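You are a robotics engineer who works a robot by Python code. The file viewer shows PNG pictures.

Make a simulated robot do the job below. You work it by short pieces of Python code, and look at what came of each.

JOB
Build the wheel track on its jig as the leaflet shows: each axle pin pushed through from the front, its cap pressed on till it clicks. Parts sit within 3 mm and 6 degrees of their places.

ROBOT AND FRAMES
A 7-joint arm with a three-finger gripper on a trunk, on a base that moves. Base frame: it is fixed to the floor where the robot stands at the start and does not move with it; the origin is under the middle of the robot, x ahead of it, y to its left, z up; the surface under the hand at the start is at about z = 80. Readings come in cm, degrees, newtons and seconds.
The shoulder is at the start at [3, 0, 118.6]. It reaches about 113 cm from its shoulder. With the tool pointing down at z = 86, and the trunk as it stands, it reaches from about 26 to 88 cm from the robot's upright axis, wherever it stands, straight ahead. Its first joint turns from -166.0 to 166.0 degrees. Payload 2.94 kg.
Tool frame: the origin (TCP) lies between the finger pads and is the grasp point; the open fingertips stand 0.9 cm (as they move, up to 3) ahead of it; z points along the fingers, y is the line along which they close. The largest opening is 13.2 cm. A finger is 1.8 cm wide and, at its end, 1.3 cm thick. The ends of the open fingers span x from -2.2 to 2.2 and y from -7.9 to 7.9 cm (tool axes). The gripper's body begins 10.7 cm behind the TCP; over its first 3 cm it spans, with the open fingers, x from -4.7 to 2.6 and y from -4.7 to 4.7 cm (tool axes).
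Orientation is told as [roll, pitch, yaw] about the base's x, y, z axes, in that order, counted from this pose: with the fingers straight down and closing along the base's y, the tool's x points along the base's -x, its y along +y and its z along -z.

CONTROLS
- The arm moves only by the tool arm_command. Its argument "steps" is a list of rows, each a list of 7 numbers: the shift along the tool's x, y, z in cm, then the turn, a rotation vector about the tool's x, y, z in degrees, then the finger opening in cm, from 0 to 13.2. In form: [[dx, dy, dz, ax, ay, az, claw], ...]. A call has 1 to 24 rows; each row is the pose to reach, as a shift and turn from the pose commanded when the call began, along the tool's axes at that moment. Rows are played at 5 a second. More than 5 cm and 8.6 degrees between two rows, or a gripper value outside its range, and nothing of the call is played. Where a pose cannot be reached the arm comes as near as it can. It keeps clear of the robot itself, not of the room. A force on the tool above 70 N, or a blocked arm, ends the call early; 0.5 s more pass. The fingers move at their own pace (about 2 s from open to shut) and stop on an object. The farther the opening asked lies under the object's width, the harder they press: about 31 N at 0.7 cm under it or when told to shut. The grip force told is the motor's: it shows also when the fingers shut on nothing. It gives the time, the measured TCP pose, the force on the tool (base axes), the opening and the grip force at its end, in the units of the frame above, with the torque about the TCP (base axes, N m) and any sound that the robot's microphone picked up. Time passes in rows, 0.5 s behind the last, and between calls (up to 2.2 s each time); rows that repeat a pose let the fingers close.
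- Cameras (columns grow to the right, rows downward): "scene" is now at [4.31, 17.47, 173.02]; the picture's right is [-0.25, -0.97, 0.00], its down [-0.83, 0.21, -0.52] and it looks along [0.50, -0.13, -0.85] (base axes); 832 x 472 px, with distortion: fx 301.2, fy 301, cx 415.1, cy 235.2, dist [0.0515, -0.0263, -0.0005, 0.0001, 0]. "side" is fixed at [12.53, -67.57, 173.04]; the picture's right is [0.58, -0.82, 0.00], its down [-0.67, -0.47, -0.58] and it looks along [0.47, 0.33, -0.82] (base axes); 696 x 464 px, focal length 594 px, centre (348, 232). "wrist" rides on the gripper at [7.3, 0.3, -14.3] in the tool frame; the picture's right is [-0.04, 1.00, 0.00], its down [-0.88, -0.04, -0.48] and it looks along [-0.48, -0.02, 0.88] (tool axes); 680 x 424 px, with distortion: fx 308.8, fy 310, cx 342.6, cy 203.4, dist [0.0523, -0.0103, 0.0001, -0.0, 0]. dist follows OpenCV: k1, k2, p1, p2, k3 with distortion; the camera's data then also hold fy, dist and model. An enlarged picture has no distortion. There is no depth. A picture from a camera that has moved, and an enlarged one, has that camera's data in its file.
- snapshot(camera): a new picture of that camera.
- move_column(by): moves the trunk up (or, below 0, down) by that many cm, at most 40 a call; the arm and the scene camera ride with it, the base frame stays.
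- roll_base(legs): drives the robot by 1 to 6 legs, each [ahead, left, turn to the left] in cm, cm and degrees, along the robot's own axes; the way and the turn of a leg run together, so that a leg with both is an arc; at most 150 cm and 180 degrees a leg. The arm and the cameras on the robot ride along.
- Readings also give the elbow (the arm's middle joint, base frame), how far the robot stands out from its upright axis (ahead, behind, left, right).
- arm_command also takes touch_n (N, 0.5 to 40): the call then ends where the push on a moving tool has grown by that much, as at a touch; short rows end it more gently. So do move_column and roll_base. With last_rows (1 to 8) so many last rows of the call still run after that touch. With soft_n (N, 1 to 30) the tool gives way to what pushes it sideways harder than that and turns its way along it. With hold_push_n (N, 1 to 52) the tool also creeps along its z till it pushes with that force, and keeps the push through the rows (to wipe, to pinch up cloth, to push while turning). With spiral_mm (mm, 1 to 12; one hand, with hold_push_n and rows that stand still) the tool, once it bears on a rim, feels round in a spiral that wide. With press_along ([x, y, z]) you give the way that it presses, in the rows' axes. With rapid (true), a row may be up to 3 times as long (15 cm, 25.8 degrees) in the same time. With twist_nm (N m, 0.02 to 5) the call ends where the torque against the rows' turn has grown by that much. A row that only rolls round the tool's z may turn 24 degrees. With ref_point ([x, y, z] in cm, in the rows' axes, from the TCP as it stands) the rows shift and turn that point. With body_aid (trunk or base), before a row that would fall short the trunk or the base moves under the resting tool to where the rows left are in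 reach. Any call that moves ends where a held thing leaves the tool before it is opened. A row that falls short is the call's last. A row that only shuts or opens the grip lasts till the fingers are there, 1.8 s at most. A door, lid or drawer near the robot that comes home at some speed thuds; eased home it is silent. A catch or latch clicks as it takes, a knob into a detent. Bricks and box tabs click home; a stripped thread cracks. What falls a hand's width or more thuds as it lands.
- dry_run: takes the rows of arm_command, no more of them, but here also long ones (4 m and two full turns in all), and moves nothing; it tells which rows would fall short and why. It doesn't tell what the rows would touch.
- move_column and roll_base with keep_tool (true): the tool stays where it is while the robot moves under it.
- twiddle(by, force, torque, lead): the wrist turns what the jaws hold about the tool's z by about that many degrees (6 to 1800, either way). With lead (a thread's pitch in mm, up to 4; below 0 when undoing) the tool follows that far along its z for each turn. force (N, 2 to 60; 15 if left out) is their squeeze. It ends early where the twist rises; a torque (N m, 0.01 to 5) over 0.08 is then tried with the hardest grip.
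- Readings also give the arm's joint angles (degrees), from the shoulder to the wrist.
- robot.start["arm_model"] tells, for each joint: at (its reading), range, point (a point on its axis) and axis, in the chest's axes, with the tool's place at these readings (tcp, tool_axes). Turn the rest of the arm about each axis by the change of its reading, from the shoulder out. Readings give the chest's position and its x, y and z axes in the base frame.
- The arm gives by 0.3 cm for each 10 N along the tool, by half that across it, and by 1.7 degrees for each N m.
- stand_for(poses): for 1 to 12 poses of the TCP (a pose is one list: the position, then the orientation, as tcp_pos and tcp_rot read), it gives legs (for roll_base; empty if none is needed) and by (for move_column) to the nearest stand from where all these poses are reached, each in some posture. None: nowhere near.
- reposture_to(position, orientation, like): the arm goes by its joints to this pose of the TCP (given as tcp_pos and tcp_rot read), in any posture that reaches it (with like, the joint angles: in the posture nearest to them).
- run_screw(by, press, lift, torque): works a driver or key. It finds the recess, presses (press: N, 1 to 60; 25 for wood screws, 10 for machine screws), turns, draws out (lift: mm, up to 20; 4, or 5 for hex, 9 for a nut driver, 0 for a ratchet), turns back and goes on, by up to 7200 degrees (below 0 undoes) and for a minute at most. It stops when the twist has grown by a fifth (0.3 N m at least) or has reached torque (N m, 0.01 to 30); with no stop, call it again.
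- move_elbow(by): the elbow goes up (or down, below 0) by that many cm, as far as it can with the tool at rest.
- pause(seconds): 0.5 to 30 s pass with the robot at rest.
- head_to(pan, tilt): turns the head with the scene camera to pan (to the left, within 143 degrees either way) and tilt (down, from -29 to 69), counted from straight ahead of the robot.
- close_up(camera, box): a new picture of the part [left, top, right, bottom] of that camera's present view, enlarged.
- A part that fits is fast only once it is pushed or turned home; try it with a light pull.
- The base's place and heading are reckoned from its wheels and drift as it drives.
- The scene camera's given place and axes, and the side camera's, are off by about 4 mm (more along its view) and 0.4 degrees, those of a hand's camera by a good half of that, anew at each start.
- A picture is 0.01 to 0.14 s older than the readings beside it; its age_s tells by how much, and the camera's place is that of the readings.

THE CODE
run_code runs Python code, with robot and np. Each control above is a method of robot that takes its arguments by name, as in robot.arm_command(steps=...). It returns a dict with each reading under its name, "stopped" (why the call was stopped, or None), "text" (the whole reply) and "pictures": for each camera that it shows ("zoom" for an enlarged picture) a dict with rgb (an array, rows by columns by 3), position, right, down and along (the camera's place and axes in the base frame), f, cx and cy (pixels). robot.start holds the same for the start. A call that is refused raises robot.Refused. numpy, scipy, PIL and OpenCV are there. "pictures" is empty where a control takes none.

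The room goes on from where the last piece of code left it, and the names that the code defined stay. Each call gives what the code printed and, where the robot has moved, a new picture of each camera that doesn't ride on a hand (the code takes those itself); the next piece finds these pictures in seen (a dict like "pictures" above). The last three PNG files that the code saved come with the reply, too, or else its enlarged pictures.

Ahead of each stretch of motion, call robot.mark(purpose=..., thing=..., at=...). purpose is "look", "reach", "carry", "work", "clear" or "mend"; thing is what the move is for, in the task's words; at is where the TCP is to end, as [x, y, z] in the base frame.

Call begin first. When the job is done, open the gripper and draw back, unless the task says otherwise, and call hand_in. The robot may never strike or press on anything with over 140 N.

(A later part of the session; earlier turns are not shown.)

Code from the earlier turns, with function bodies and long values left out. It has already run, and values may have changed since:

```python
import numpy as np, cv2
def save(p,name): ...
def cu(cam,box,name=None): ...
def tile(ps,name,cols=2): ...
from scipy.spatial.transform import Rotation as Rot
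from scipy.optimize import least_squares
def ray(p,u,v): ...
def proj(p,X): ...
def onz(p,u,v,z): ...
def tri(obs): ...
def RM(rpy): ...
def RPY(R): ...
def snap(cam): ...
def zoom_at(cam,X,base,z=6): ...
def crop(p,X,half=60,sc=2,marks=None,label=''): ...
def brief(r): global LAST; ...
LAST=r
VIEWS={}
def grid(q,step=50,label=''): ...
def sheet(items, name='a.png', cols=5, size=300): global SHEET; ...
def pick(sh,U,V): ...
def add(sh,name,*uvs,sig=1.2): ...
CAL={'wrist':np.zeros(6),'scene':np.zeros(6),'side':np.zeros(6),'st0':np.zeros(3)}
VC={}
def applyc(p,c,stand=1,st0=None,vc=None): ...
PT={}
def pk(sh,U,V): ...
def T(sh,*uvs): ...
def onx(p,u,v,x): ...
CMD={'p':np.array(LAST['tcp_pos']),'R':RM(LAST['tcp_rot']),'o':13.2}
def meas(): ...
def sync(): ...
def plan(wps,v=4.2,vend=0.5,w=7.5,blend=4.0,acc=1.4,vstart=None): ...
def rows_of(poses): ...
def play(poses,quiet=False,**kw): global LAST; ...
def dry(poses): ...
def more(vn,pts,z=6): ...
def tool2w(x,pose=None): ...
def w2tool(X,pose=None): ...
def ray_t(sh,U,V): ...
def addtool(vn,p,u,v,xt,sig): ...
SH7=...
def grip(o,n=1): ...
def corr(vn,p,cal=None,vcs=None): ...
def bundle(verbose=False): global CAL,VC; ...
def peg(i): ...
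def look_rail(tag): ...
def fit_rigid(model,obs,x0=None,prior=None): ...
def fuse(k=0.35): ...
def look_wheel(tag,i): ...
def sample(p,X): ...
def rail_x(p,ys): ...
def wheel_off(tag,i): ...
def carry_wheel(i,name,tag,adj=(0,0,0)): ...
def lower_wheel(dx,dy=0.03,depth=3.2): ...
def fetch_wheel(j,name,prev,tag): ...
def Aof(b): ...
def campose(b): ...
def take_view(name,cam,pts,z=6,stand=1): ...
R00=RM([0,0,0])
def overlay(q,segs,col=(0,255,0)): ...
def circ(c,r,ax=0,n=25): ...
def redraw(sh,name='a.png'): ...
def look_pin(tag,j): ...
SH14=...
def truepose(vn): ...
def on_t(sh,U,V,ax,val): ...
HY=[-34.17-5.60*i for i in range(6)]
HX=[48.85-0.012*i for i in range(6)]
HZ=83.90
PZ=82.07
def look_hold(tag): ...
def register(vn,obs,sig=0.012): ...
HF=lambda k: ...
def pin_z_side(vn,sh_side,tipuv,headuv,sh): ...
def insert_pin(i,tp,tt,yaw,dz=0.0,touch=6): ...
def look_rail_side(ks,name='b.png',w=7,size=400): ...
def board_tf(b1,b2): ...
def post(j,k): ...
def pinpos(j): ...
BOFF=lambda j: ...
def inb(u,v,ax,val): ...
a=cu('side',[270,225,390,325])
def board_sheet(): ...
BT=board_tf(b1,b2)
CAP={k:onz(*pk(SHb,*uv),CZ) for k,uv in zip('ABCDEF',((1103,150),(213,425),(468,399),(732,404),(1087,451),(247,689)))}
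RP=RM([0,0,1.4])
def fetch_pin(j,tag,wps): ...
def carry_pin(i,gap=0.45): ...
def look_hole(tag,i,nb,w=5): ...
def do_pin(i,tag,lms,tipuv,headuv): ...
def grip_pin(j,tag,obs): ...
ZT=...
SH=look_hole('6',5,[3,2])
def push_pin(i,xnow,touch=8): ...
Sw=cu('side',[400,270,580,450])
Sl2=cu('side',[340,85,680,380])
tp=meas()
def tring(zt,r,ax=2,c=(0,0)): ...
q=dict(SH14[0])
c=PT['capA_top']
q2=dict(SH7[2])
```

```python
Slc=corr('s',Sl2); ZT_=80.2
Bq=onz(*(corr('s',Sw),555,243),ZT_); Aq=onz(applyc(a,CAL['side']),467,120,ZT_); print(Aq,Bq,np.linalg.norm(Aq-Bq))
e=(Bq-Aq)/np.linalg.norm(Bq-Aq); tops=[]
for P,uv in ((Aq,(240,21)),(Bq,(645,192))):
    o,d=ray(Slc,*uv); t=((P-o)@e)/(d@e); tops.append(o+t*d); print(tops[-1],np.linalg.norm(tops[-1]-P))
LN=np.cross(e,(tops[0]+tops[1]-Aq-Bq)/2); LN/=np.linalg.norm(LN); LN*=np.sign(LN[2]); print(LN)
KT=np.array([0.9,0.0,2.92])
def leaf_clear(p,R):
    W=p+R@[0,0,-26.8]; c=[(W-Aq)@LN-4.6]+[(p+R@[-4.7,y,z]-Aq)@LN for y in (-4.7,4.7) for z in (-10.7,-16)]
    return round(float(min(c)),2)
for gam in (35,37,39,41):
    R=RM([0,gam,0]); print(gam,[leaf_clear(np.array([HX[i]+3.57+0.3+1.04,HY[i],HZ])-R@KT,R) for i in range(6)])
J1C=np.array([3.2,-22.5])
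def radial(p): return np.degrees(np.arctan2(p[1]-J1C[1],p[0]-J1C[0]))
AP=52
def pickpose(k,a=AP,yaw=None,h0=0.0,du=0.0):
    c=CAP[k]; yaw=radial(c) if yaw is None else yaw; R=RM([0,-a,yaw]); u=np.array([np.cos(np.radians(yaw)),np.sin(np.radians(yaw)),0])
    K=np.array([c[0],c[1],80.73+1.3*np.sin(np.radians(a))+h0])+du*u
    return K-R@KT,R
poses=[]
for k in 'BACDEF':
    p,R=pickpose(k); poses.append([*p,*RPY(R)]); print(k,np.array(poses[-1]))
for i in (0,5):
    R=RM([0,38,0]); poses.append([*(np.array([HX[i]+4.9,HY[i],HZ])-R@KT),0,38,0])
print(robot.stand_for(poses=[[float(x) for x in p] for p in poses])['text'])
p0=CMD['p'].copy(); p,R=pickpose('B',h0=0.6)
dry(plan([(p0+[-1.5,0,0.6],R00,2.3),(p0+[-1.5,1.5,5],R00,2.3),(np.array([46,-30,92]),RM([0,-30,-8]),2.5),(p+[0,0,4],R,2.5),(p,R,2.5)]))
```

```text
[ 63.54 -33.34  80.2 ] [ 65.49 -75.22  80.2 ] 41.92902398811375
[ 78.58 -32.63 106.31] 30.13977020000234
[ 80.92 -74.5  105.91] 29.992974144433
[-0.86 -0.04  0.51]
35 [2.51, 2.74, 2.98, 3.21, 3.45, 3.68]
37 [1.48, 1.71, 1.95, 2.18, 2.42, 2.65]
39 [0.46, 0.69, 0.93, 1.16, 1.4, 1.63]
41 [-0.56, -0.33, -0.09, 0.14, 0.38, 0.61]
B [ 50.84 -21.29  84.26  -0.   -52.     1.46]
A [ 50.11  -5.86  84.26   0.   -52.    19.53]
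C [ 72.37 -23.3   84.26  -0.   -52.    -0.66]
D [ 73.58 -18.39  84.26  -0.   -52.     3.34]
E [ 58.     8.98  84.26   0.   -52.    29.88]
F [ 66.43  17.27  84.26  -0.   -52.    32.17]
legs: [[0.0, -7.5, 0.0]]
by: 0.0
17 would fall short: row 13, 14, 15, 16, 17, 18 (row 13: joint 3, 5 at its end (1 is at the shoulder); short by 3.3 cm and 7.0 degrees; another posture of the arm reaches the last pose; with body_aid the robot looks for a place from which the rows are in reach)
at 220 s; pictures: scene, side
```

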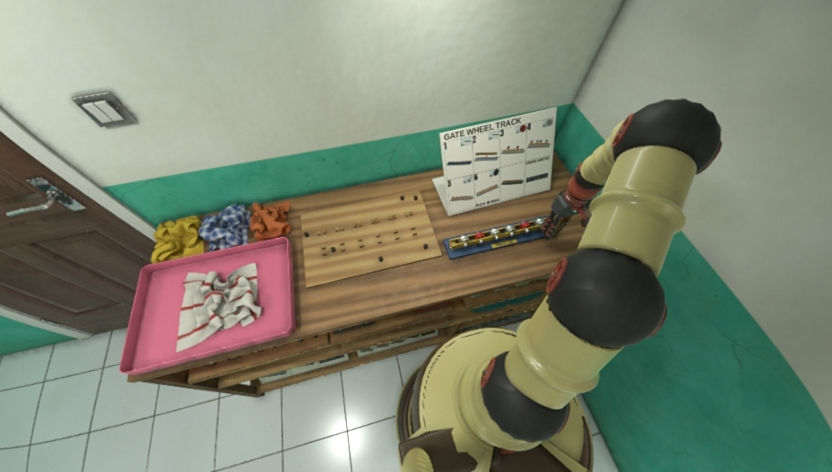

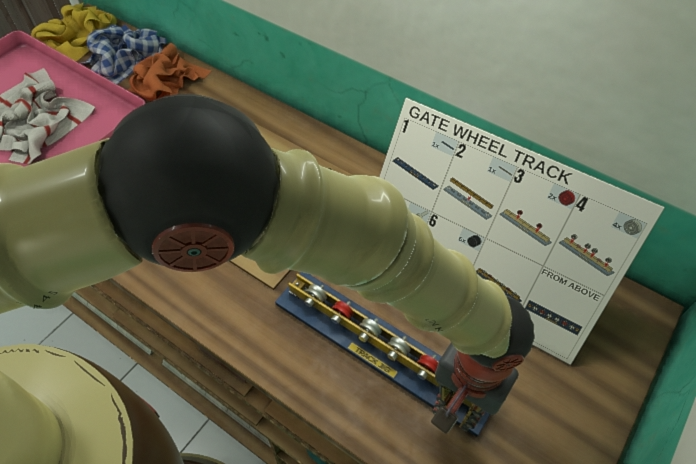

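```python
AM=robot.start['arm_model']; Q0=np.array(AM['at']); QR=np.array(AM['range']); AP_=np.array(AM['point']); AX=np.array(AM['axis']); AX/=np.linalg.norm(AX,axis=1)[:,None]
def fk(q,chest=None,caxes=None):
    chest=np.array(LAST['chest position']) if chest is None else chest; C=np.array(LAST['chest axes']).T
    p=np.array(AM['tcp']); R=np.array(AM['tool_axes']).T
    for k in range(6,-1,-1):
        Q=Rot.from_rotvec(AX[k]*np.radians(q[k]-Q0[k])).as_matrix(); p=AP_[k]+Q@(p-AP_[k]); R=Q@R
    return chest+C@p,C@R
p,R=fk(np.array(LAST['joint angles'])); print(p,RPY(R),LAST['tcp_pos'],LAST['tcp_rot'],LAST['chest position'])
def ik(p,R,q0,dz=0,dy=0):
    ch=np.array(LAST['chest position'])+[0,dy,dz]
    def res(q):
        a,b=fk(q,ch); return np.concatenate([a-p,np.degrees(Rot.from_matrix(b@R.T).as_rotvec())*.5,(q-q0)*1e-3])
    s=least_squares(res,np.clip(q0,QR[:,0]+.1,QR[:,1]-.1),bounds=(QR[:,0],QR[:,1])); return s.x,np.abs(s.fun[:6]).max().round(2)
RC=RM([0,38,0])
for i in range(6):
    p=np.array([HX[i]+4.9,HY[i],HZ])-RC@KT
    print(i,[ik(p,RC,np.array([20,50,20,50,0,90,0.]),dz) for dz in (0,)], robot.stand_for(poses=[[*map(float,p),0,38,0]])['text'].replace('\n',' '))
for k in 'BACDEF':
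    p,R=pickpose(k); print(k,ik(p,R,np.array([0,10,50,110,0,-40,0.])),robot.stand_for(poses=[[*map(float,p),*map(float,RPY(R))]])['text'].replace('\n',' '))
```

```text
[ 45.57 -63.99  86.21] [0.4  0.33 0.34] [45.82, -64.04, 85.93] [0.3, 0.5, 0.4] [0.44, -22.79, 118.62]
0 [(array([ 9.28, 48.73, 28.88, 59.56, -5.9 , 80.53, -6.18]), np.float64(0.0))] legs: [] by: -10.0
1 [(array([13.7 , 50.46, 27.73, 57.6 , -8.6 , 81.52, -9.41]), np.float64(0.0))] legs: [[0.0, -7.5, 0.0]] by: -10.0
2 [(array([ 17.96,  52.96,  26.03,  54.82, -11.15,  82.94, -12.76]), np.float64(0.0))] legs: [[0.0, -15.0, 0.0]] by: -10.0
3 [(array([ 22.03,  56.36,  23.69,  51.16, -13.53,  84.86, -16.27]), np.float64(0.0))] legs: [[0.0, -15.0, 0.0]] by: -10.0
4 [(array([ 25.88,  60.84,  20.51,  46.48, -15.73,  87.37, -20.  ]), np.float64(0.0))] legs: [[0.0, -22.5, 0.0]] by: -10.0
5 [(array([ 29.5 ,  66.85,  16.09,  40.5 , -17.77,  90.72, -24.08]), np.float64(0.0))] legs: [[0.0, -30.0, 0.0]] by: -10.0
B (array([ -2.11,  13.11,  62.03, 112.03,   0.8 , -59.12,  -0.11]), np.float64(0.0)) legs: [] by: 0.0
A (array([-19.98,  14.53,  60.33, 109.97,   0.61, -56.73,  -0.15]), np.float64(0.0)) legs: [] by: 0.0
C (array([  0.32,  29.72,  46.01,  89.63,   0.72, -37.33,  -0.48]), np.float64(0.0)) legs: [] by: 0.0
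D (array([ -3.65,  31.03,  44.95,  88.04,   0.71, -35.98,  -0.49]), np.float64(0.0)) legs: [] by: 0.0
E (array([-30.09,  24.58,  50.44,  96.18,   0.45, -43.06,  -0.28]), np.float64(0.0)) legs: [] by: 0.0
F (array([-32.31,  35.52,  41.43,  82.77,   0.48, -31.59,  -0.39]), np.float64(0.0)) legs: [] by: 0.0
at 220 s; pictures: scene, side
```

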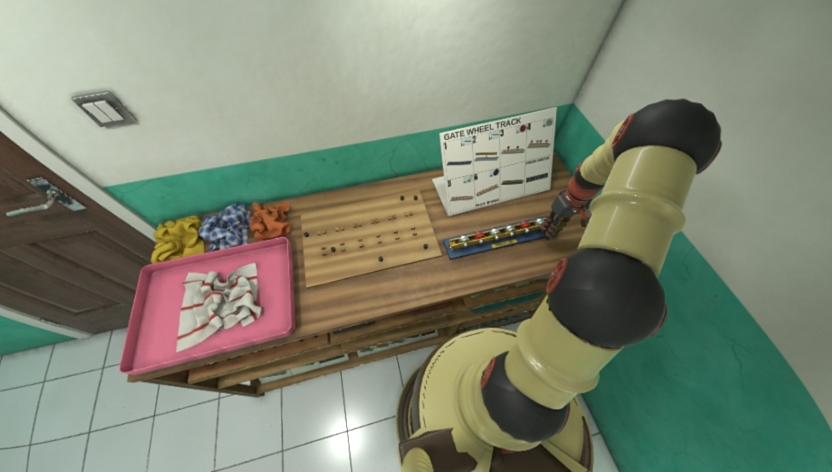

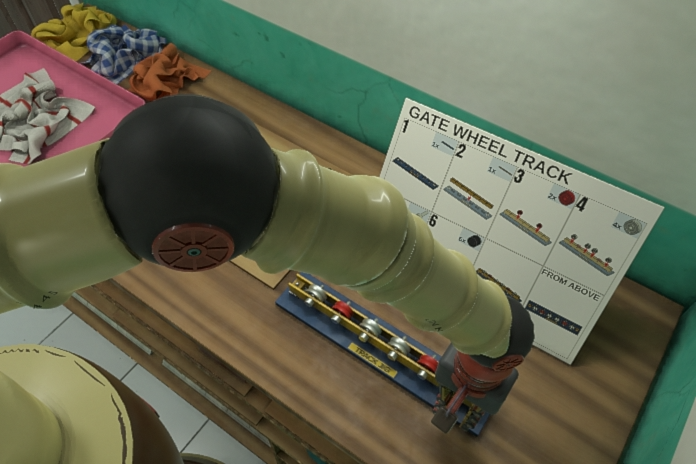

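```python
for i in (0,2,4,5):
    p=np.array([HX[i]+5.3,HY[i],HZ])-RC@KT
    print(i,robot.dry_run(steps=rows_of([(CMD['p']+[0,0,8],R00,2.3),(p+[0,0,5],RC,2.3),(p,RC,2.3)]))['text'])
def plan_py(wps,start_py,**kw):
    """wps: (pos,pitch,yaw or None for radial,opening). Yaw is held radial where the weight is 1."""
    def yaw_of(p,y): return radial(p) if y is None else y
    full=[(CMD['p'],start_py[0],start_py[1],CMD['o'])]+wps
    ps=plan([(p,RM([0,pi,yaw_of(p,y)]),o) for p,pi,y,o in wps],**kw)
    out=[]
    for p,R,o in ps:
        z=R[:,2]; rp=RPY(R); pit=rp[1]
        w=np.clip((10-pit)/12,0,1)*np.clip((pit+56)/6,0,1) if RADIAL else 0
        w=w*w*(3-2*w)
        out.append((p,RM([rp[0]*(1-w),pit,rp[2]*(1-w)+w*radial(p)]),o))
    return out
def joints_along(ps):
    q=np.array(LAST['joint angles'],float); Js=[]
    for p,R,o in ps:
        q,e=ik(p,R,q); Js.append(q)
    return np.array(Js)
def steps_ok(ps):
    P=[(CMD['p'],CMD['R'])]+[(a,b) for a,b,c in ps]
    return max(np.linalg.norm(P[i+1][0]-P[i][0]) for i in range(len(ps))).round(2),max(np.degrees(Rot.from_matrix(P[i][1].T@P[i+1][1]).magnitude()) for i in range(len(ps))).round(2)
def radial_fix(ps,lo=-50,hi=-4,fade=10):
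    """keep the hand in the arm's plane for pitches between lo and hi"""
    out=[]
    for p,R,o in ps:
        rp=RPY(R); w=np.clip((hi+min(fade,-hi)-rp[1])/min(fade,-hi),0,1); w=w*w*(3-2*w)
        out.append((p,RM([rp[0]*(1-w),rp[1],rp[2]*(1-w)+w*radial(p)]),o))
    return out
p0=CMD['p'].copy(); p,R=pickpose('B',h0=0.6)
m=np.array([44.5,-33,92.0])
ps=plan([(p0+[-1.5,0,0.6],R00,2.3),(p0+[-1.7,1.5,5],R00,2.3),(m,RM([0,0,radial(m)]),2.5),(np.array([46.5,-22.6,91.5]),RM([0,-30,radial([46.5,-22.6])]),2.5),(p+[0,0,4],R,2.5),(p,R,2.5)],v=4.6,w=7.0,vend=0.5,acc=1.3,blend=3)
ps=radial_fix(ps,hi=-10); print(steps_ok(ps)); print(joints_along(ps).round(0)); dry(ps)
```

```text
0 every row is in reach
2 every row is in reach
4 every row is in reach
5 every row is in reach
(np.float64(4.42), np.float64(6.76))
[[ 44.  26.  37.  82.  -0.  35. -44.]
 [ 44.  23.  37.  84.  -0.  36. -44.]
 [ 43.  20.  37.  87.  -0.  37. -42.]
 [ 39.  16.  38.  91.  -0.  35. -36.]
 [ 36.  13.  40.  95.  -0.  33. -30.]
 [ 31.  10.  41.  99.  -0.  31. -24.]
 [ 27.   7.  42. 102.  -0.  29. -17.]
 [ 22.   5.  42. 104.  -0.  28. -10.]
 [ 16.   3.  43. 106.  -0.  27.  -3.]
 [ 12.   1.  44. 109.   0.  23.   0.]
 [  9.  -2.  46. 112.  -1.  14.   2.]
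 [  6.  -6.  49. 114.  -3.   6.   4.]
 [  3.  -4.  47. 119.   6.  -4.  -5.]
 [  1.  -6.  51. 121.   2. -13.  -2.]
 [ -1.  -6.  55. 120.   1. -23.  -1.]
 [ -1.  -5.  59. 118.   1. -34.  -1.]
 [ -2.  -3.  64. 116.   1. -43.  -0.]
 [ -2.  -1.  67. 113.   1. -50.  -0.]
 [ -2.   1.  69. 110.   1. -53.  -0.]
 [ -2.   3.  71. 108.   1. -54.  -0.]
 [ -2.   4.  71. 107.   1. -54.  -0.]]
21 every row is in reach
at 220 s; pictures: scene, side
```

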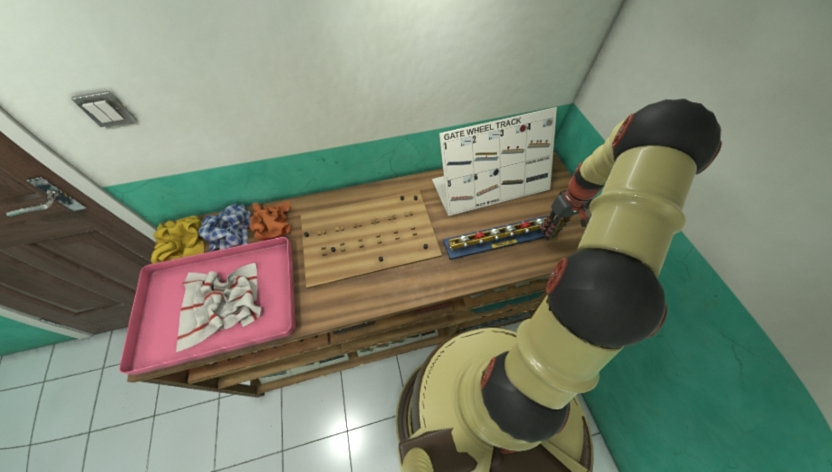

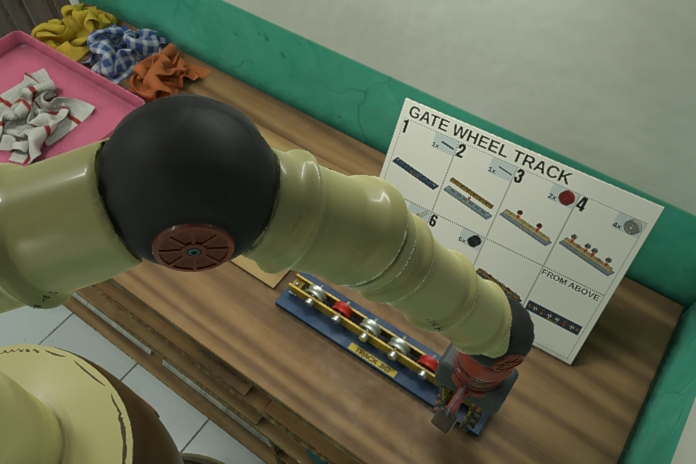

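```python
CMD['p']=CMD['p']+[-0.08,0.06,-0.2]
p0=CMD['p'].copy(); p,R=pickpose('B',h0=0.7)
ps=plan([(p0+[-1.5,0,0.6],R00,2.3),(p0+[-1.7,1.5,5],R00,2.3),(m,RM([0,0,radial(m)]),2.3),(np.array([46.5,-22.6,91.5]),RM([0,-30,radial([46.5,-22.6])]),2.3),(p+[0,0,4],R,2.3),(p,R,2.3)],v=4.6,w=7.0,vend=0.4,acc=1.3,blend=3)
ps=radial_fix(ps,hi=-10)
robot.mark(purpose='reach',thing='cap',at=list(pickpose('B')[0]))
r=play(ps)
def look_cap(tag,k,size=560):
    c=np.array([CAP[k][0],CAP[k][1],81.7]); V=take_view('wc'+tag,'wrist',{'cap':c+[0,0,0.3]},z=5); take_view('cc'+tag,'scene',{'cap':c}); more('s',{'capn':c})
    print('cam pose',V['pos'],RPY(V['R']))
    return sheet([('wc'+tag,'cap',c+[0,0,0.3],4.5),('s','capn',c,6),('cc'+tag,'cap',c,7)],'a.png',cols=3,size=size)
SH=look_cap('1','B'); save(VIEWS['wc1']['base'],'b.png')
```

```text
t 225.9 pos [50.73, -21.16, 85.0] rot [0.5, -51.9, 1.3] F [0.2, -0.4, 0.7] T [0.01, 0.01, 0.0] op 2.33 gf 0.1 | None ["joints allow a turn about the tool's z of: [170.0, -170.0]"]
   n 21 err [-0.11  0.13  0.04] [0.31 0.11 0.24] J [-1.1, -11.0, 85.9, 99.8, -0.8, -46.7, 0.6]
cam pose [ 50.78 -21.35  84.92] [  0.46 -51.88   1.18]
at 226 s; pictures: scene, side, a.png, b.png
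```

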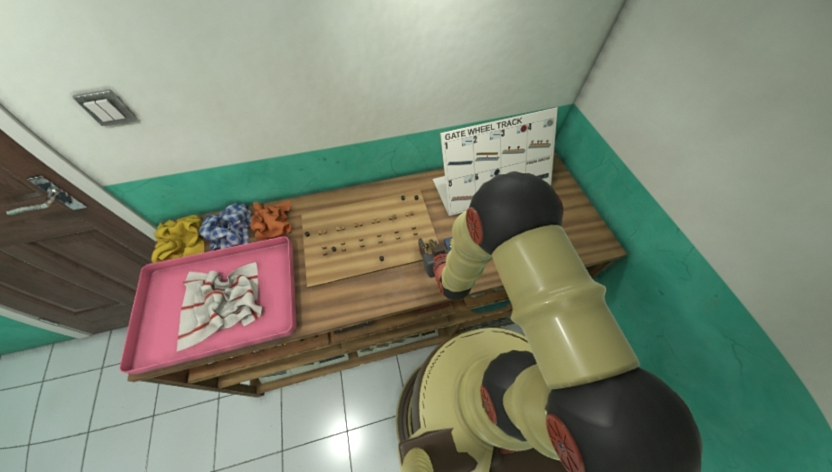

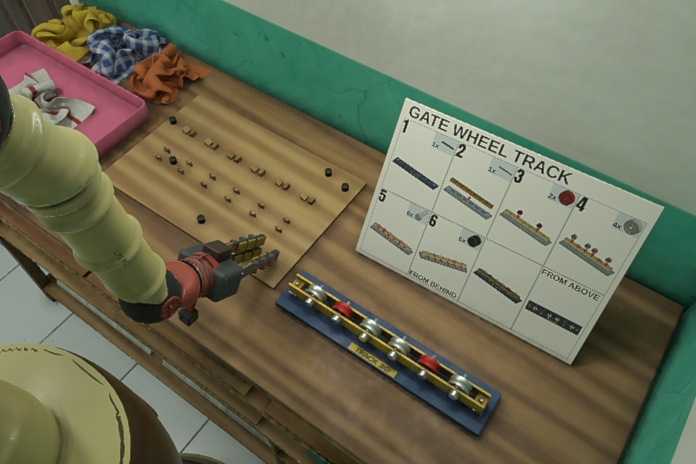

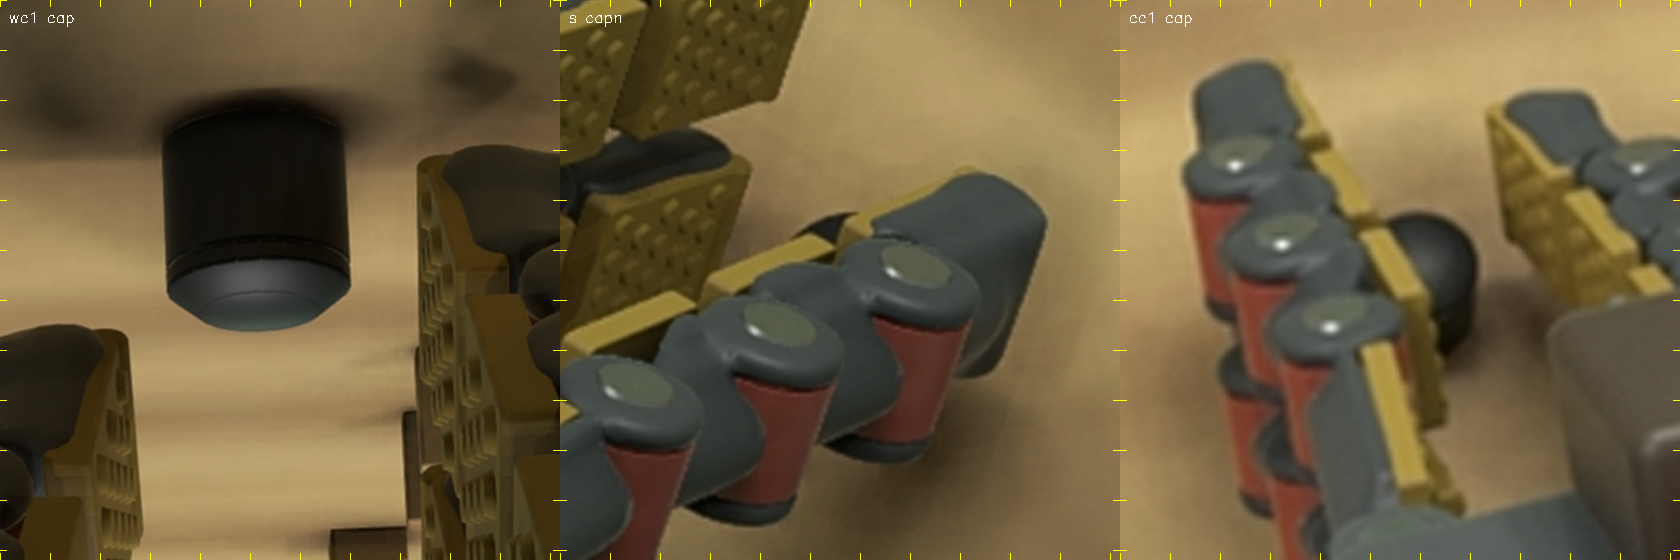

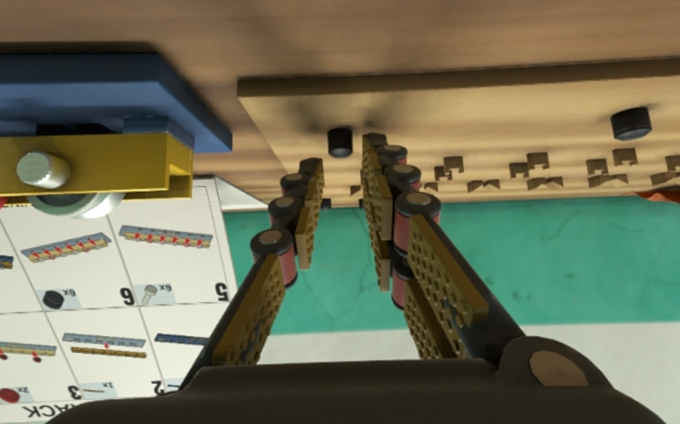

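```python
SHc1=SH
bc1n=BT(PT['bc1'])
more('wc1',{'bc1':bc1n,'RFLt':PT['RFLt'],'capA':[CAP['A'][0],CAP['A'][1],81.5],'jFL':PT['jFL']},z=6)
SH16=sheet([('wc1','bc1',bc1n,3),('wc1','RFLt',PT['RFLt'],4),('wc1','capA',[CAP['A'][0],CAP['A'][1],81.5],3.5),('wc1','jFL',PT['jFL'],3)],'a.png',cols=4,size=400)
```

```text
at 226 s; pictures: a.png
```

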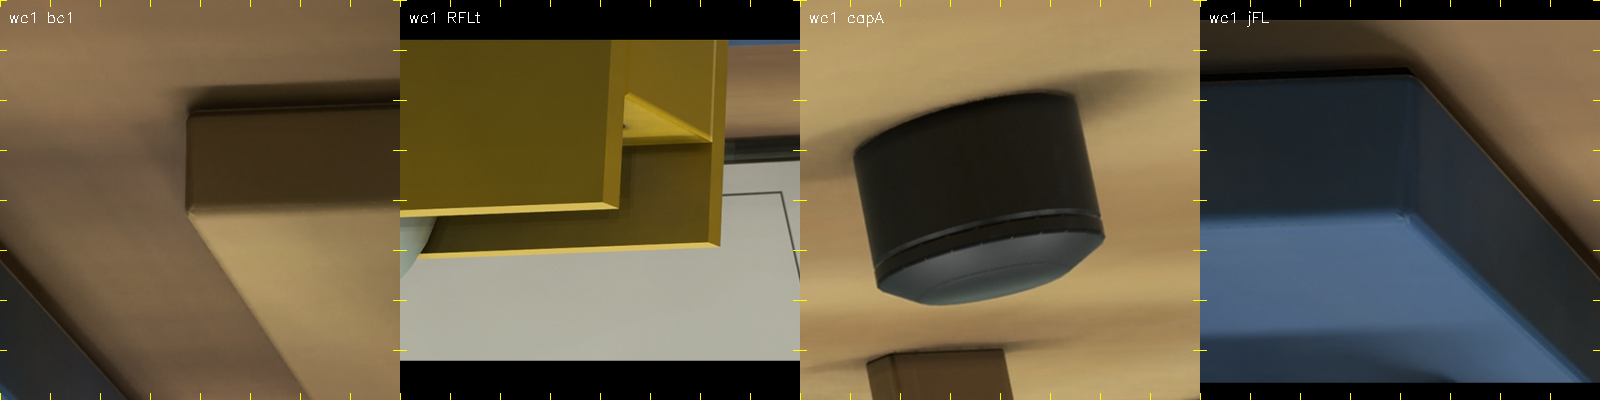

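```python
def register(vn,obs,sig=0.012,pr=(.08,.08)):
    def res(x):
        r=[]
        for X,(sh,U,V) in obs:
            q,u,v=pick(sh,U,V); o,d=ray(corr(vn,q,None,{vn:x}),u,v); r.append(np.cross(np.array(X)-o,d)/sig)
        return np.concatenate(r+[x/np.repeat(pr,3)])
    s=least_squares(res,np.zeros(6)); VC[vn]=s.x; print('reg',s.x,'res',(np.linalg.norm(s.fun[:-6].reshape(-1,3),axis=1)*sig).round(2)); return truepose(vn)
RIM=82.01
rim=lambda k:np.array([CAP[k][0],CAP[k][1],RIM])
tp=register('wc1',[(bc1n,(SH16,187,212)),(PT['RFLt'],(SH16,602,202)),(PT['RBLt'],(SH16,721,246)),(rim('A'),(SH16,991.5,263.5)),(rim('B'),(SHc1,258.5,290))],sig=0.025,pr=(.15,.12))
print(tp[0],RPY(tp[1]),'cmd',CMD['p'])
print('cap rim in tool',w2tool(rim('B'),tp),'axis',tp[1].T@[0,0,-1])
# finger corners
L=on_t(SHc1,417,158,0,2.2); K=on_t(SHc1,127,331,0,0.9); K2=on_t(SHc1,143,534,0,-0.9); print('L',L,tool2w(L,tp),'K',K,tool2w(K,tp),'K2',K2,'pair 0.4',on_t(SHc1,416,348,0,0.4),'pair -0.4',on_t(SHc1,421,468,0,-0.4))
print('K2 tri',w2tool(T(SHc1,(143,534),(971,167))[0],tp),T(SHc1,(143,534),(971,167))[1],'pair .4 tri',w2tool(T(SHc1,(416,348),(752,166))[0],tp),'pair -.4',w2tool(T(SHc1,(421,468),(776,99))[0],tp))
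o,d1=ray(*pk(SHc1,164,215)); o,d2=ray(*pk(SHc1,348,210)); ang=np.arccos(d1@d2); D=np.linalg.norm(rim('B')-[0,0,.6]-o); print('dia',2*D*np.sin(ang/2),'D',D)
print('cap rim height',onx(*pk(SHc1,258.5,290),CAP['B'][0]),'base near edge',onx(*pk(SHc1,253,108),CAP['B'][0]-0.7),'rim near',onx(*pk(SHc1,258,259),CAP['B'][0]-0.735))
```

```text
reg [-0.18  0.12  0.01 -0.08 -0.02 -0.19] res [0.04 0.03 0.05 0.04 0.07]
[ 50.6  -21.22  84.92] [  0.32 -51.89   1.09] cmd [ 50.84 -21.29  84.96]
cap rim in tool [ 1.07 -0.08  3.35] axis [ 0.79 -0.    0.62]
L [2.2  1.14 2.96] [ 51.55 -20.05  81.36] K [ 0.9  -1.2   2.96] [ 52.4  -22.37  82.38] K2 [-0.9  -1.2   2.96] pair 0.4 [0.4  1.14 3.61] pair -0.4 [-0.4   1.13  2.95]
K2 tri [-0.91 -1.27  3.07] [0.07, 0.07] pair .4 tri [0.52 1.16 3.23] pair -.4 [-0.43  1.12  3.04]
dia 1.4992871123480913 D 18.765154461022316
cap rim height [ 52.58 -21.31  82.02] base near edge [ 51.88 -21.3   80.76] rim near [ 51.85 -21.31  82.02]
at 226 s; pictures: none, as the robot has not moved
```

```python
Rk=CMD['R'].copy(); off=tp[0]-CMD['p']; p0=CMD['p']+[0.22,-0.10,0]
r=play([(p0+[0,0,-z],Rk,2.3) for z in (0.2,0.38,0.5,0.58,0.65,0.72,0.79,0.86)],touch_n=3.5)
SHc1b=look_cap('1b','B'); more('wc1b',{'bc1':bc1n,'RFLt':PT['RFLt']},z=6)
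SH16=sheet([('wc1b','bc1',bc1n,3),('wc1b','RFLt',PT['RFLt'],4)],'b.png',cols=2,size=400)
```

```text
t 227.7 pos [50.91, -21.47, 84.43] rot [0.6, -52.0, 1.1] F [1.0, -1.5, 3.1] T [0.05, -0.06, -0.02] op 2.33 gf 0.1 | stopped in row 7: the force on the tool changed by as much as was asked; the commanded pose now lies on the row's line, as far along as the tool got ["joints allow a turn about the tool's z of: [170.0, -170.0]", "stopped in row 7: the force on the tool changed by as much as was asked; the commanded pose now lies on the row's line, as far along as the tool got"]
   n 8 err [-0.15 -0.08  0.33] [0.37 0.01 0.12] J [-0.8, -10.0, 86.4, 98.6, -1.0, -47.1, 0.6]
cam pose [ 51.05 -21.38  84.45] [  0.58 -51.99   1.03]
at 228 s; pictures: scene, side, a.png, b.png
```

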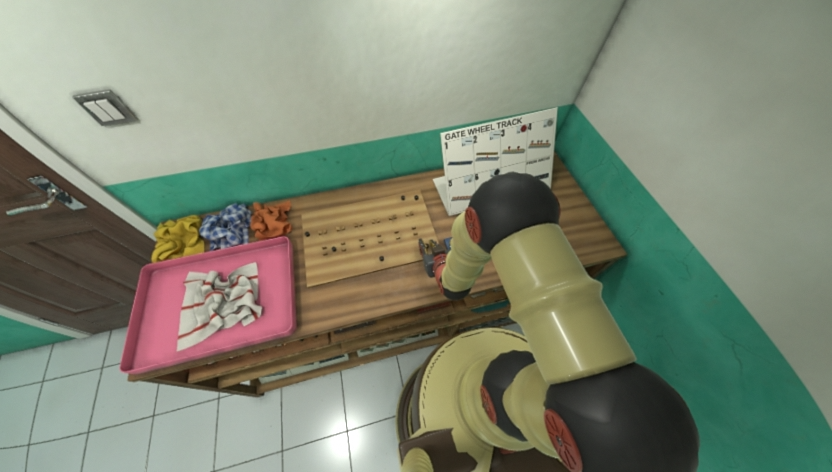

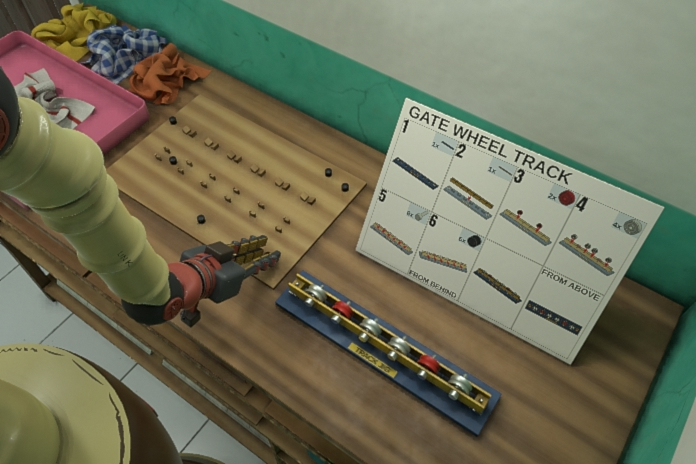

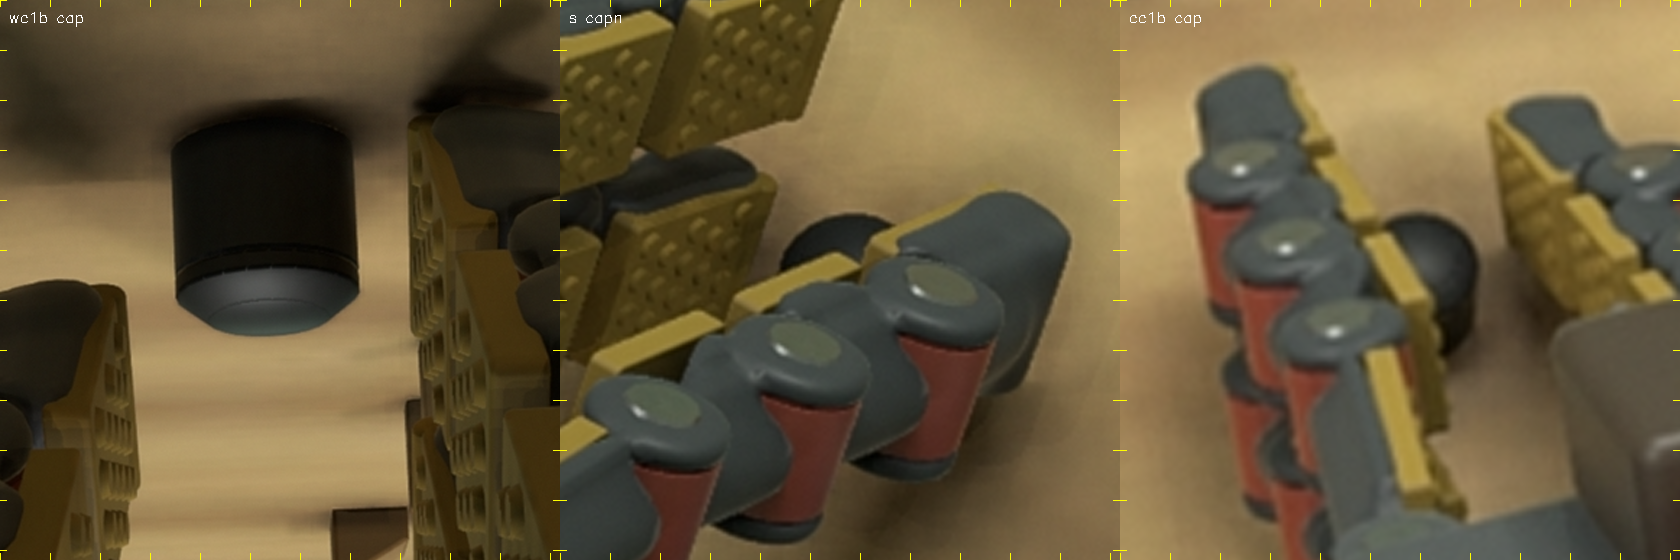

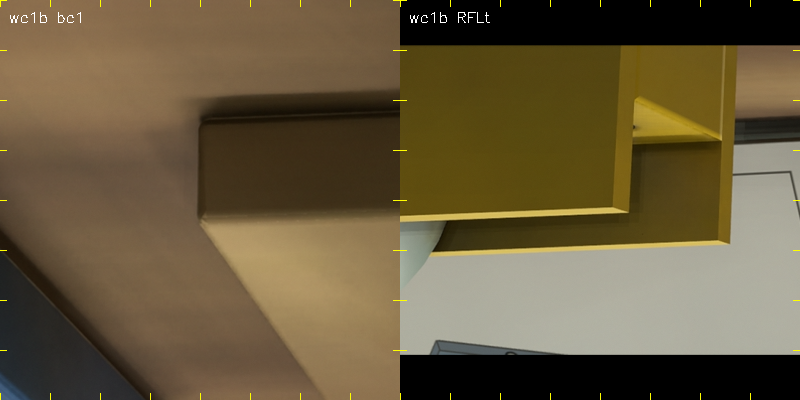

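```python
tp=register('wc1b',[(bc1n,(SH16,198,219)),(PT['RFLt'],(SH16,613,207)),(PT['RBLt'],(SH16,731,243)),(rim('B'),(SHc1b,267.5,296))],sig=0.025,pr=(.15,.12))
print(tp[0],RPY(tp[1]),'L',tool2w([2.2,1.14,2.96],tp),'K',tool2w([.9,-1.2,2.96],tp),'cap rim in tool',w2tool(rim('B'),tp))
CMD['p']=tp[0]-[0,0,0.05]; CMD['R']=Rk; TPK=tp
r=grip(1.1,1)
SHc1c=look_cap('1c','B')
```

```text
reg [-0.34  0.08  0.01  0.04 -0.   -0.06] res [0.04 0.02 0.04 0.02]
[ 50.7  -21.29  84.45] [  0.65 -52.     0.91] L [ 51.65 -20.1   80.91] K [ 52.51 -22.43  81.91] cap rim in tool [ 0.77 -0.02  2.99]
t 229.1 pos [50.9, -21.47, 84.42] rot [0.5, -51.8, 1.0] F [0.5, -0.2, -0.3] T [0.0, -0.03, 0.02] op 1.48 gf 14.7 | None ['mean force: [-0.1, 0.13, 1.25]', "joints allow a turn about the tool's z of: [170.0, -170.0]"]
   n 1 err [ 0.2  -0.18  0.02] [ 0.3   0.21 -0.06] J [-0.8, -10.0, 86.3, 98.7, -1.1, -46.9, 0.6]
cam pose [ 50.91 -21.37  84.43] [  0.6  -51.72   1.08]
at 229 s; pictures: scene, side, a.png
```

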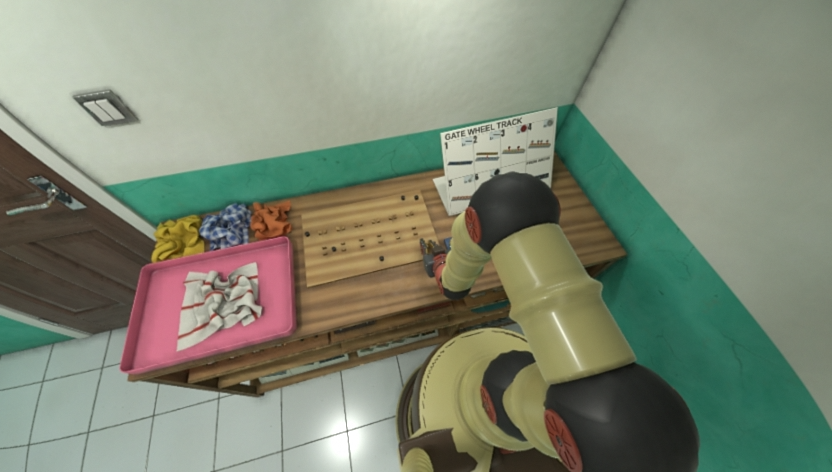

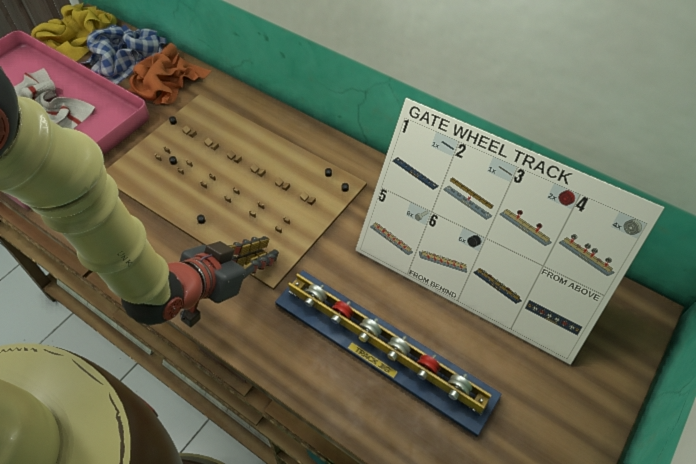

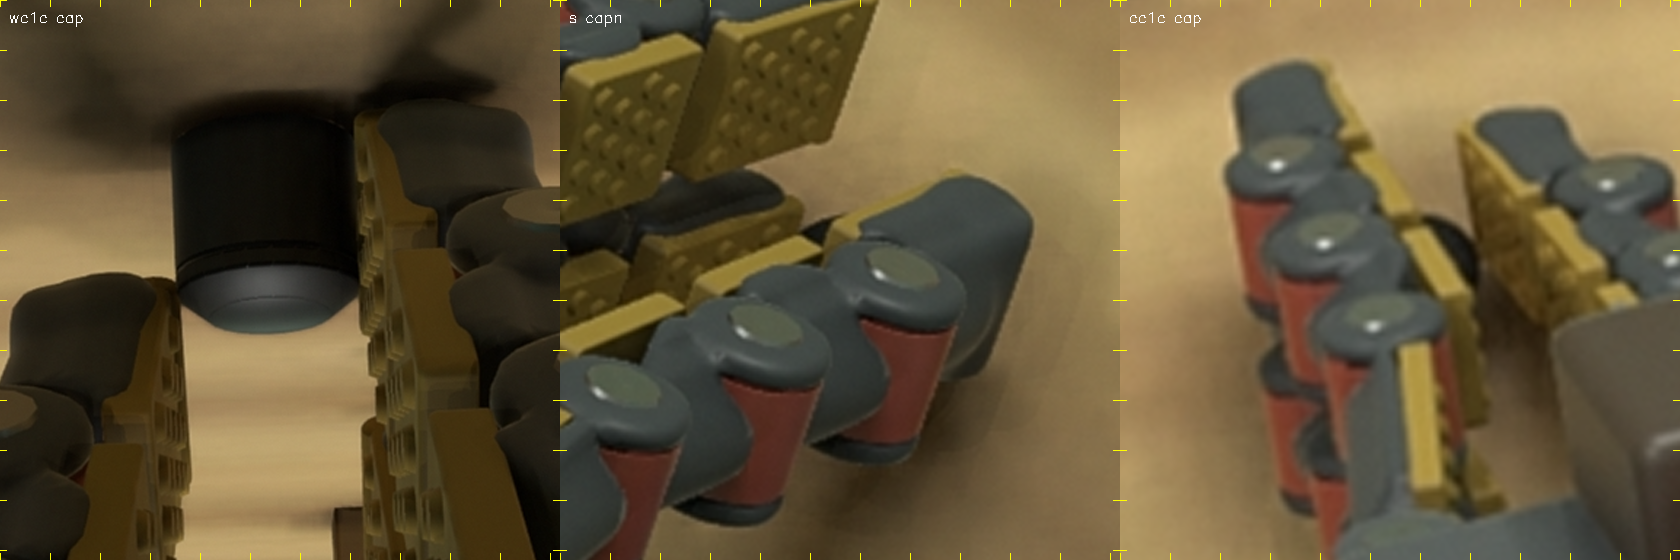

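```python
def fit_tool(obs,R,z,p0):
    def res(x):
        p=np.array([x[0],x[1],z]); r=[]
        for xt,(sh,U,V) in obs:
            o,d=ray(*pk(sh,U,V)); r.append(np.cross(p+R@np.array(xt)-o,d))
        return np.concatenate(r)
    s=least_squares(res,p0[:2]); return s.x,np.linalg.norm(s.fun.reshape(-1,3),axis=1).round(2)
Rt=RM([0.55,-51.9,1.0])
print('side, closed',fit_tool([((-.9,-.77,2.98),(SHc1c,959,170)),((-.4,.72,2.98),(SHc1c,831,142)),((.4,.72,2.98),(SHc1c,804,198))],Rt,84.44,TPK[0]))
print('side, open',fit_tool([((-.9,-1.2,2.96),(SHc1b,997,189)),((-.4,1.14,2.96),(SHc1b,801,119)),((.4,1.14,2.96),(SHc1b,778,181))],Rt,84.45,TPK[0]))
print('side, high',fit_tool([((-.9,-1.2,2.96),(SHc1,973,166)),((-.4,1.14,2.96),(SHc1,776,99)),((.4,1.14,2.96),(SHc1,753,164))],Rt,84.92,TPK[0]))
print('cap by scene',onz(*pk(SHc1b,1420,262),82.1),CAP['B'])
robot.mark(purpose='carry',thing='cap',at=list(CMD['p']+[0,0,2.2]))
q0=CMD['p'].copy(); r=play([(q0+[0,0,z],Rk,1.1) for z in (0.3,0.9,1.6,2.2)])
def look_held(tag,name='a.png'):
    V=take_view('wk'+tag,'wrist',{'cap':tool2w([1.25,0,3.35])},z=6)
    return sheet([('wk'+tag,'cap',tool2w([1.25,0,3.35],(V['pos'],V['R'])),3.2)],name,cols=1,size=500)
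SHk1=look_held('1')
```

```text
side, closed (array([ 50.79, -21.43]), array([0.07, 0.02, 0.08]))
side, open (array([ 50.83, -21.47]), array([0.09, 0.03, 0.06]))
side, high (array([ 50.67, -21.33]), array([0.07, 0.03, 0.04]))
cap by scene [ 52.55 -21.48  82.1 ] [ 52.58 -21.24  82.15]
t 230.1 pos [50.81, -21.5, 86.65] rot [0.5, -51.8, 1.0] F [0.0, 0.5, -0.5] T [0.01, 0.0, -0.02] op 1.48 gf 14.9 | None ["joints allow a turn about the tool's z of: [170.0, -170.0]"]
   n 4 err [ 0.11 -0.21  0.05] [ 0.3   0.21 -0.06] J [-0.8, -13.1, 83.9, 102.2, -1.1, -45.0, 0.7]
at 230 s; pictures: scene, side, a.png
```

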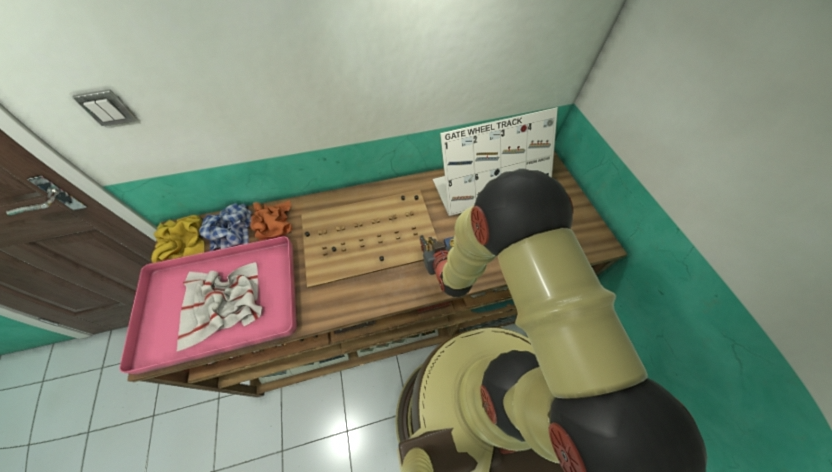

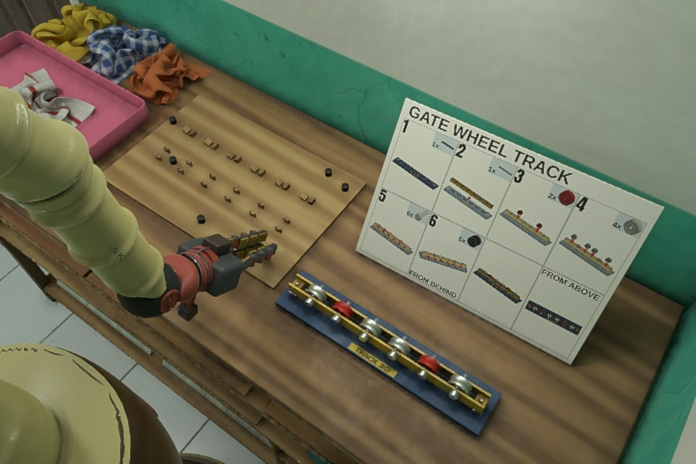

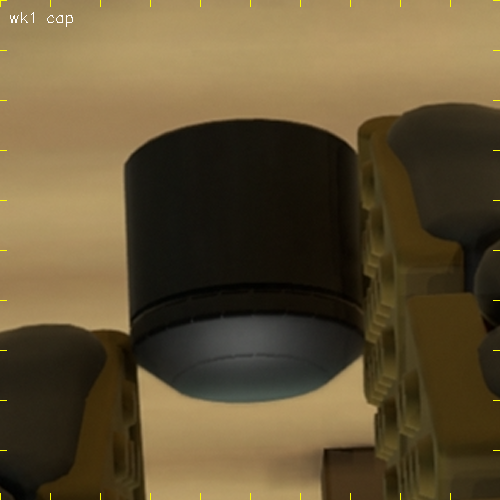

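```python
CMD['p']=np.array([50.79,-21.40,86.62]); CMD['R']=RM([0.3,-51.9,1.15])
RC=RM([0,37.3,0]); MOUTH=np.array([1.83,0.0,3.71]); TIPX=lambda i:HX[i]+3.57
def carry_cap(i,gap=0.45,o=1.1,go=True):
    p0=CMD['p'].copy(); pre=np.array([TIPX(i)+gap,HY[i],HZ])-RC@MOUTH+COFF
    m1=p0+[0,0,1]; m1[2]=max(m1[2],90.5)
    f=np.clip((p0[1]+22)/40,0,1)
    m2=np.array([0.45*p0[0]+0.55*54.0,0.45*p0[1]+0.55*(-27),94.0])
    wps=[(m1+(m2-m1)*[.15,.15,0],RM([0,-46,radial(m1+(m2-m1)*.15)]),o),(m2,RM([0,-2,radial(m2)]),o)]
    if i>=2: wps.append((np.array([54.5,max(HY[i]+9,-45),94.0]),RM([0,26,0]),o))
    wps+=[(pre+[0.2,0.3,6],RM([0,36,0]),o),(pre+[0.2,0,1.0],RC,o),(pre,RC,o)]
    ps=radial_fix(plan(wps,v=4.4,w=7.2,vend=0.35,acc=1.1,vstart=0.9,blend=3),hi=-10)
    J=joints_along(ps); print('steps',steps_ok(ps),'J5',J[:,4].min().round(),J[:,4].max().round(),'leaflet',min(leaf_clear(p,R) for p,R,_ in ps if p[1]<-24)); dry(ps)
    robot.mark(purpose='carry',thing='cap',at=list(pre))
    return play(ps) if go else ps
COFF=np.zeros(3)
r=carry_cap(0)
def look_put(tag,i,size=560):
    X=np.array([TIPX(i)+0.5,HY[i],HZ]); V=take_view('wq'+tag,'wrist',{'cap':X},z=5); take_view('cq'+tag,'scene',{'cap':X}); more('s',{'capn':X})
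    print('cam pose',V['pos'],RPY(V['R']))
    return sheet([('wq'+tag,'cap',X,4.5),('s','capn',X+[-1.5,0,0],8),('cq'+tag,'cap',X+[-1.5,0,0],8)],'a.png',cols=3,size=size)
SH=look_put('1',0); save(VIEWS['wq1']['base'],'b.png')
```

```text
steps (np.float64(2.11), np.float64(6.83)) J5 -6.0 1.0 leaflet 1.08
19 every row is in reach
t 234.9 pos [56.96, -34.21, 85.71] rot [0.0, 37.0, 0.2] F [0.4, -0.7, -0.1] T [-0.03, 0.01, 0.03] op 1.48 gf 15.0 | None ["joints allow a turn about the tool's z of: [180.0, -160.0]"]
   n 19 err [ 0.39 -0.04 -0.03] [ 0.  -0.3  0.2] J [9.5, 45.4, 33.4, 57.3, -5.8, 80.2, -6.7]
cam pose [ 56.96 -34.21  85.65] [-0.14 37.08  0.1 ]
at 235 s; pictures: scene, side, a.png, b.png
```

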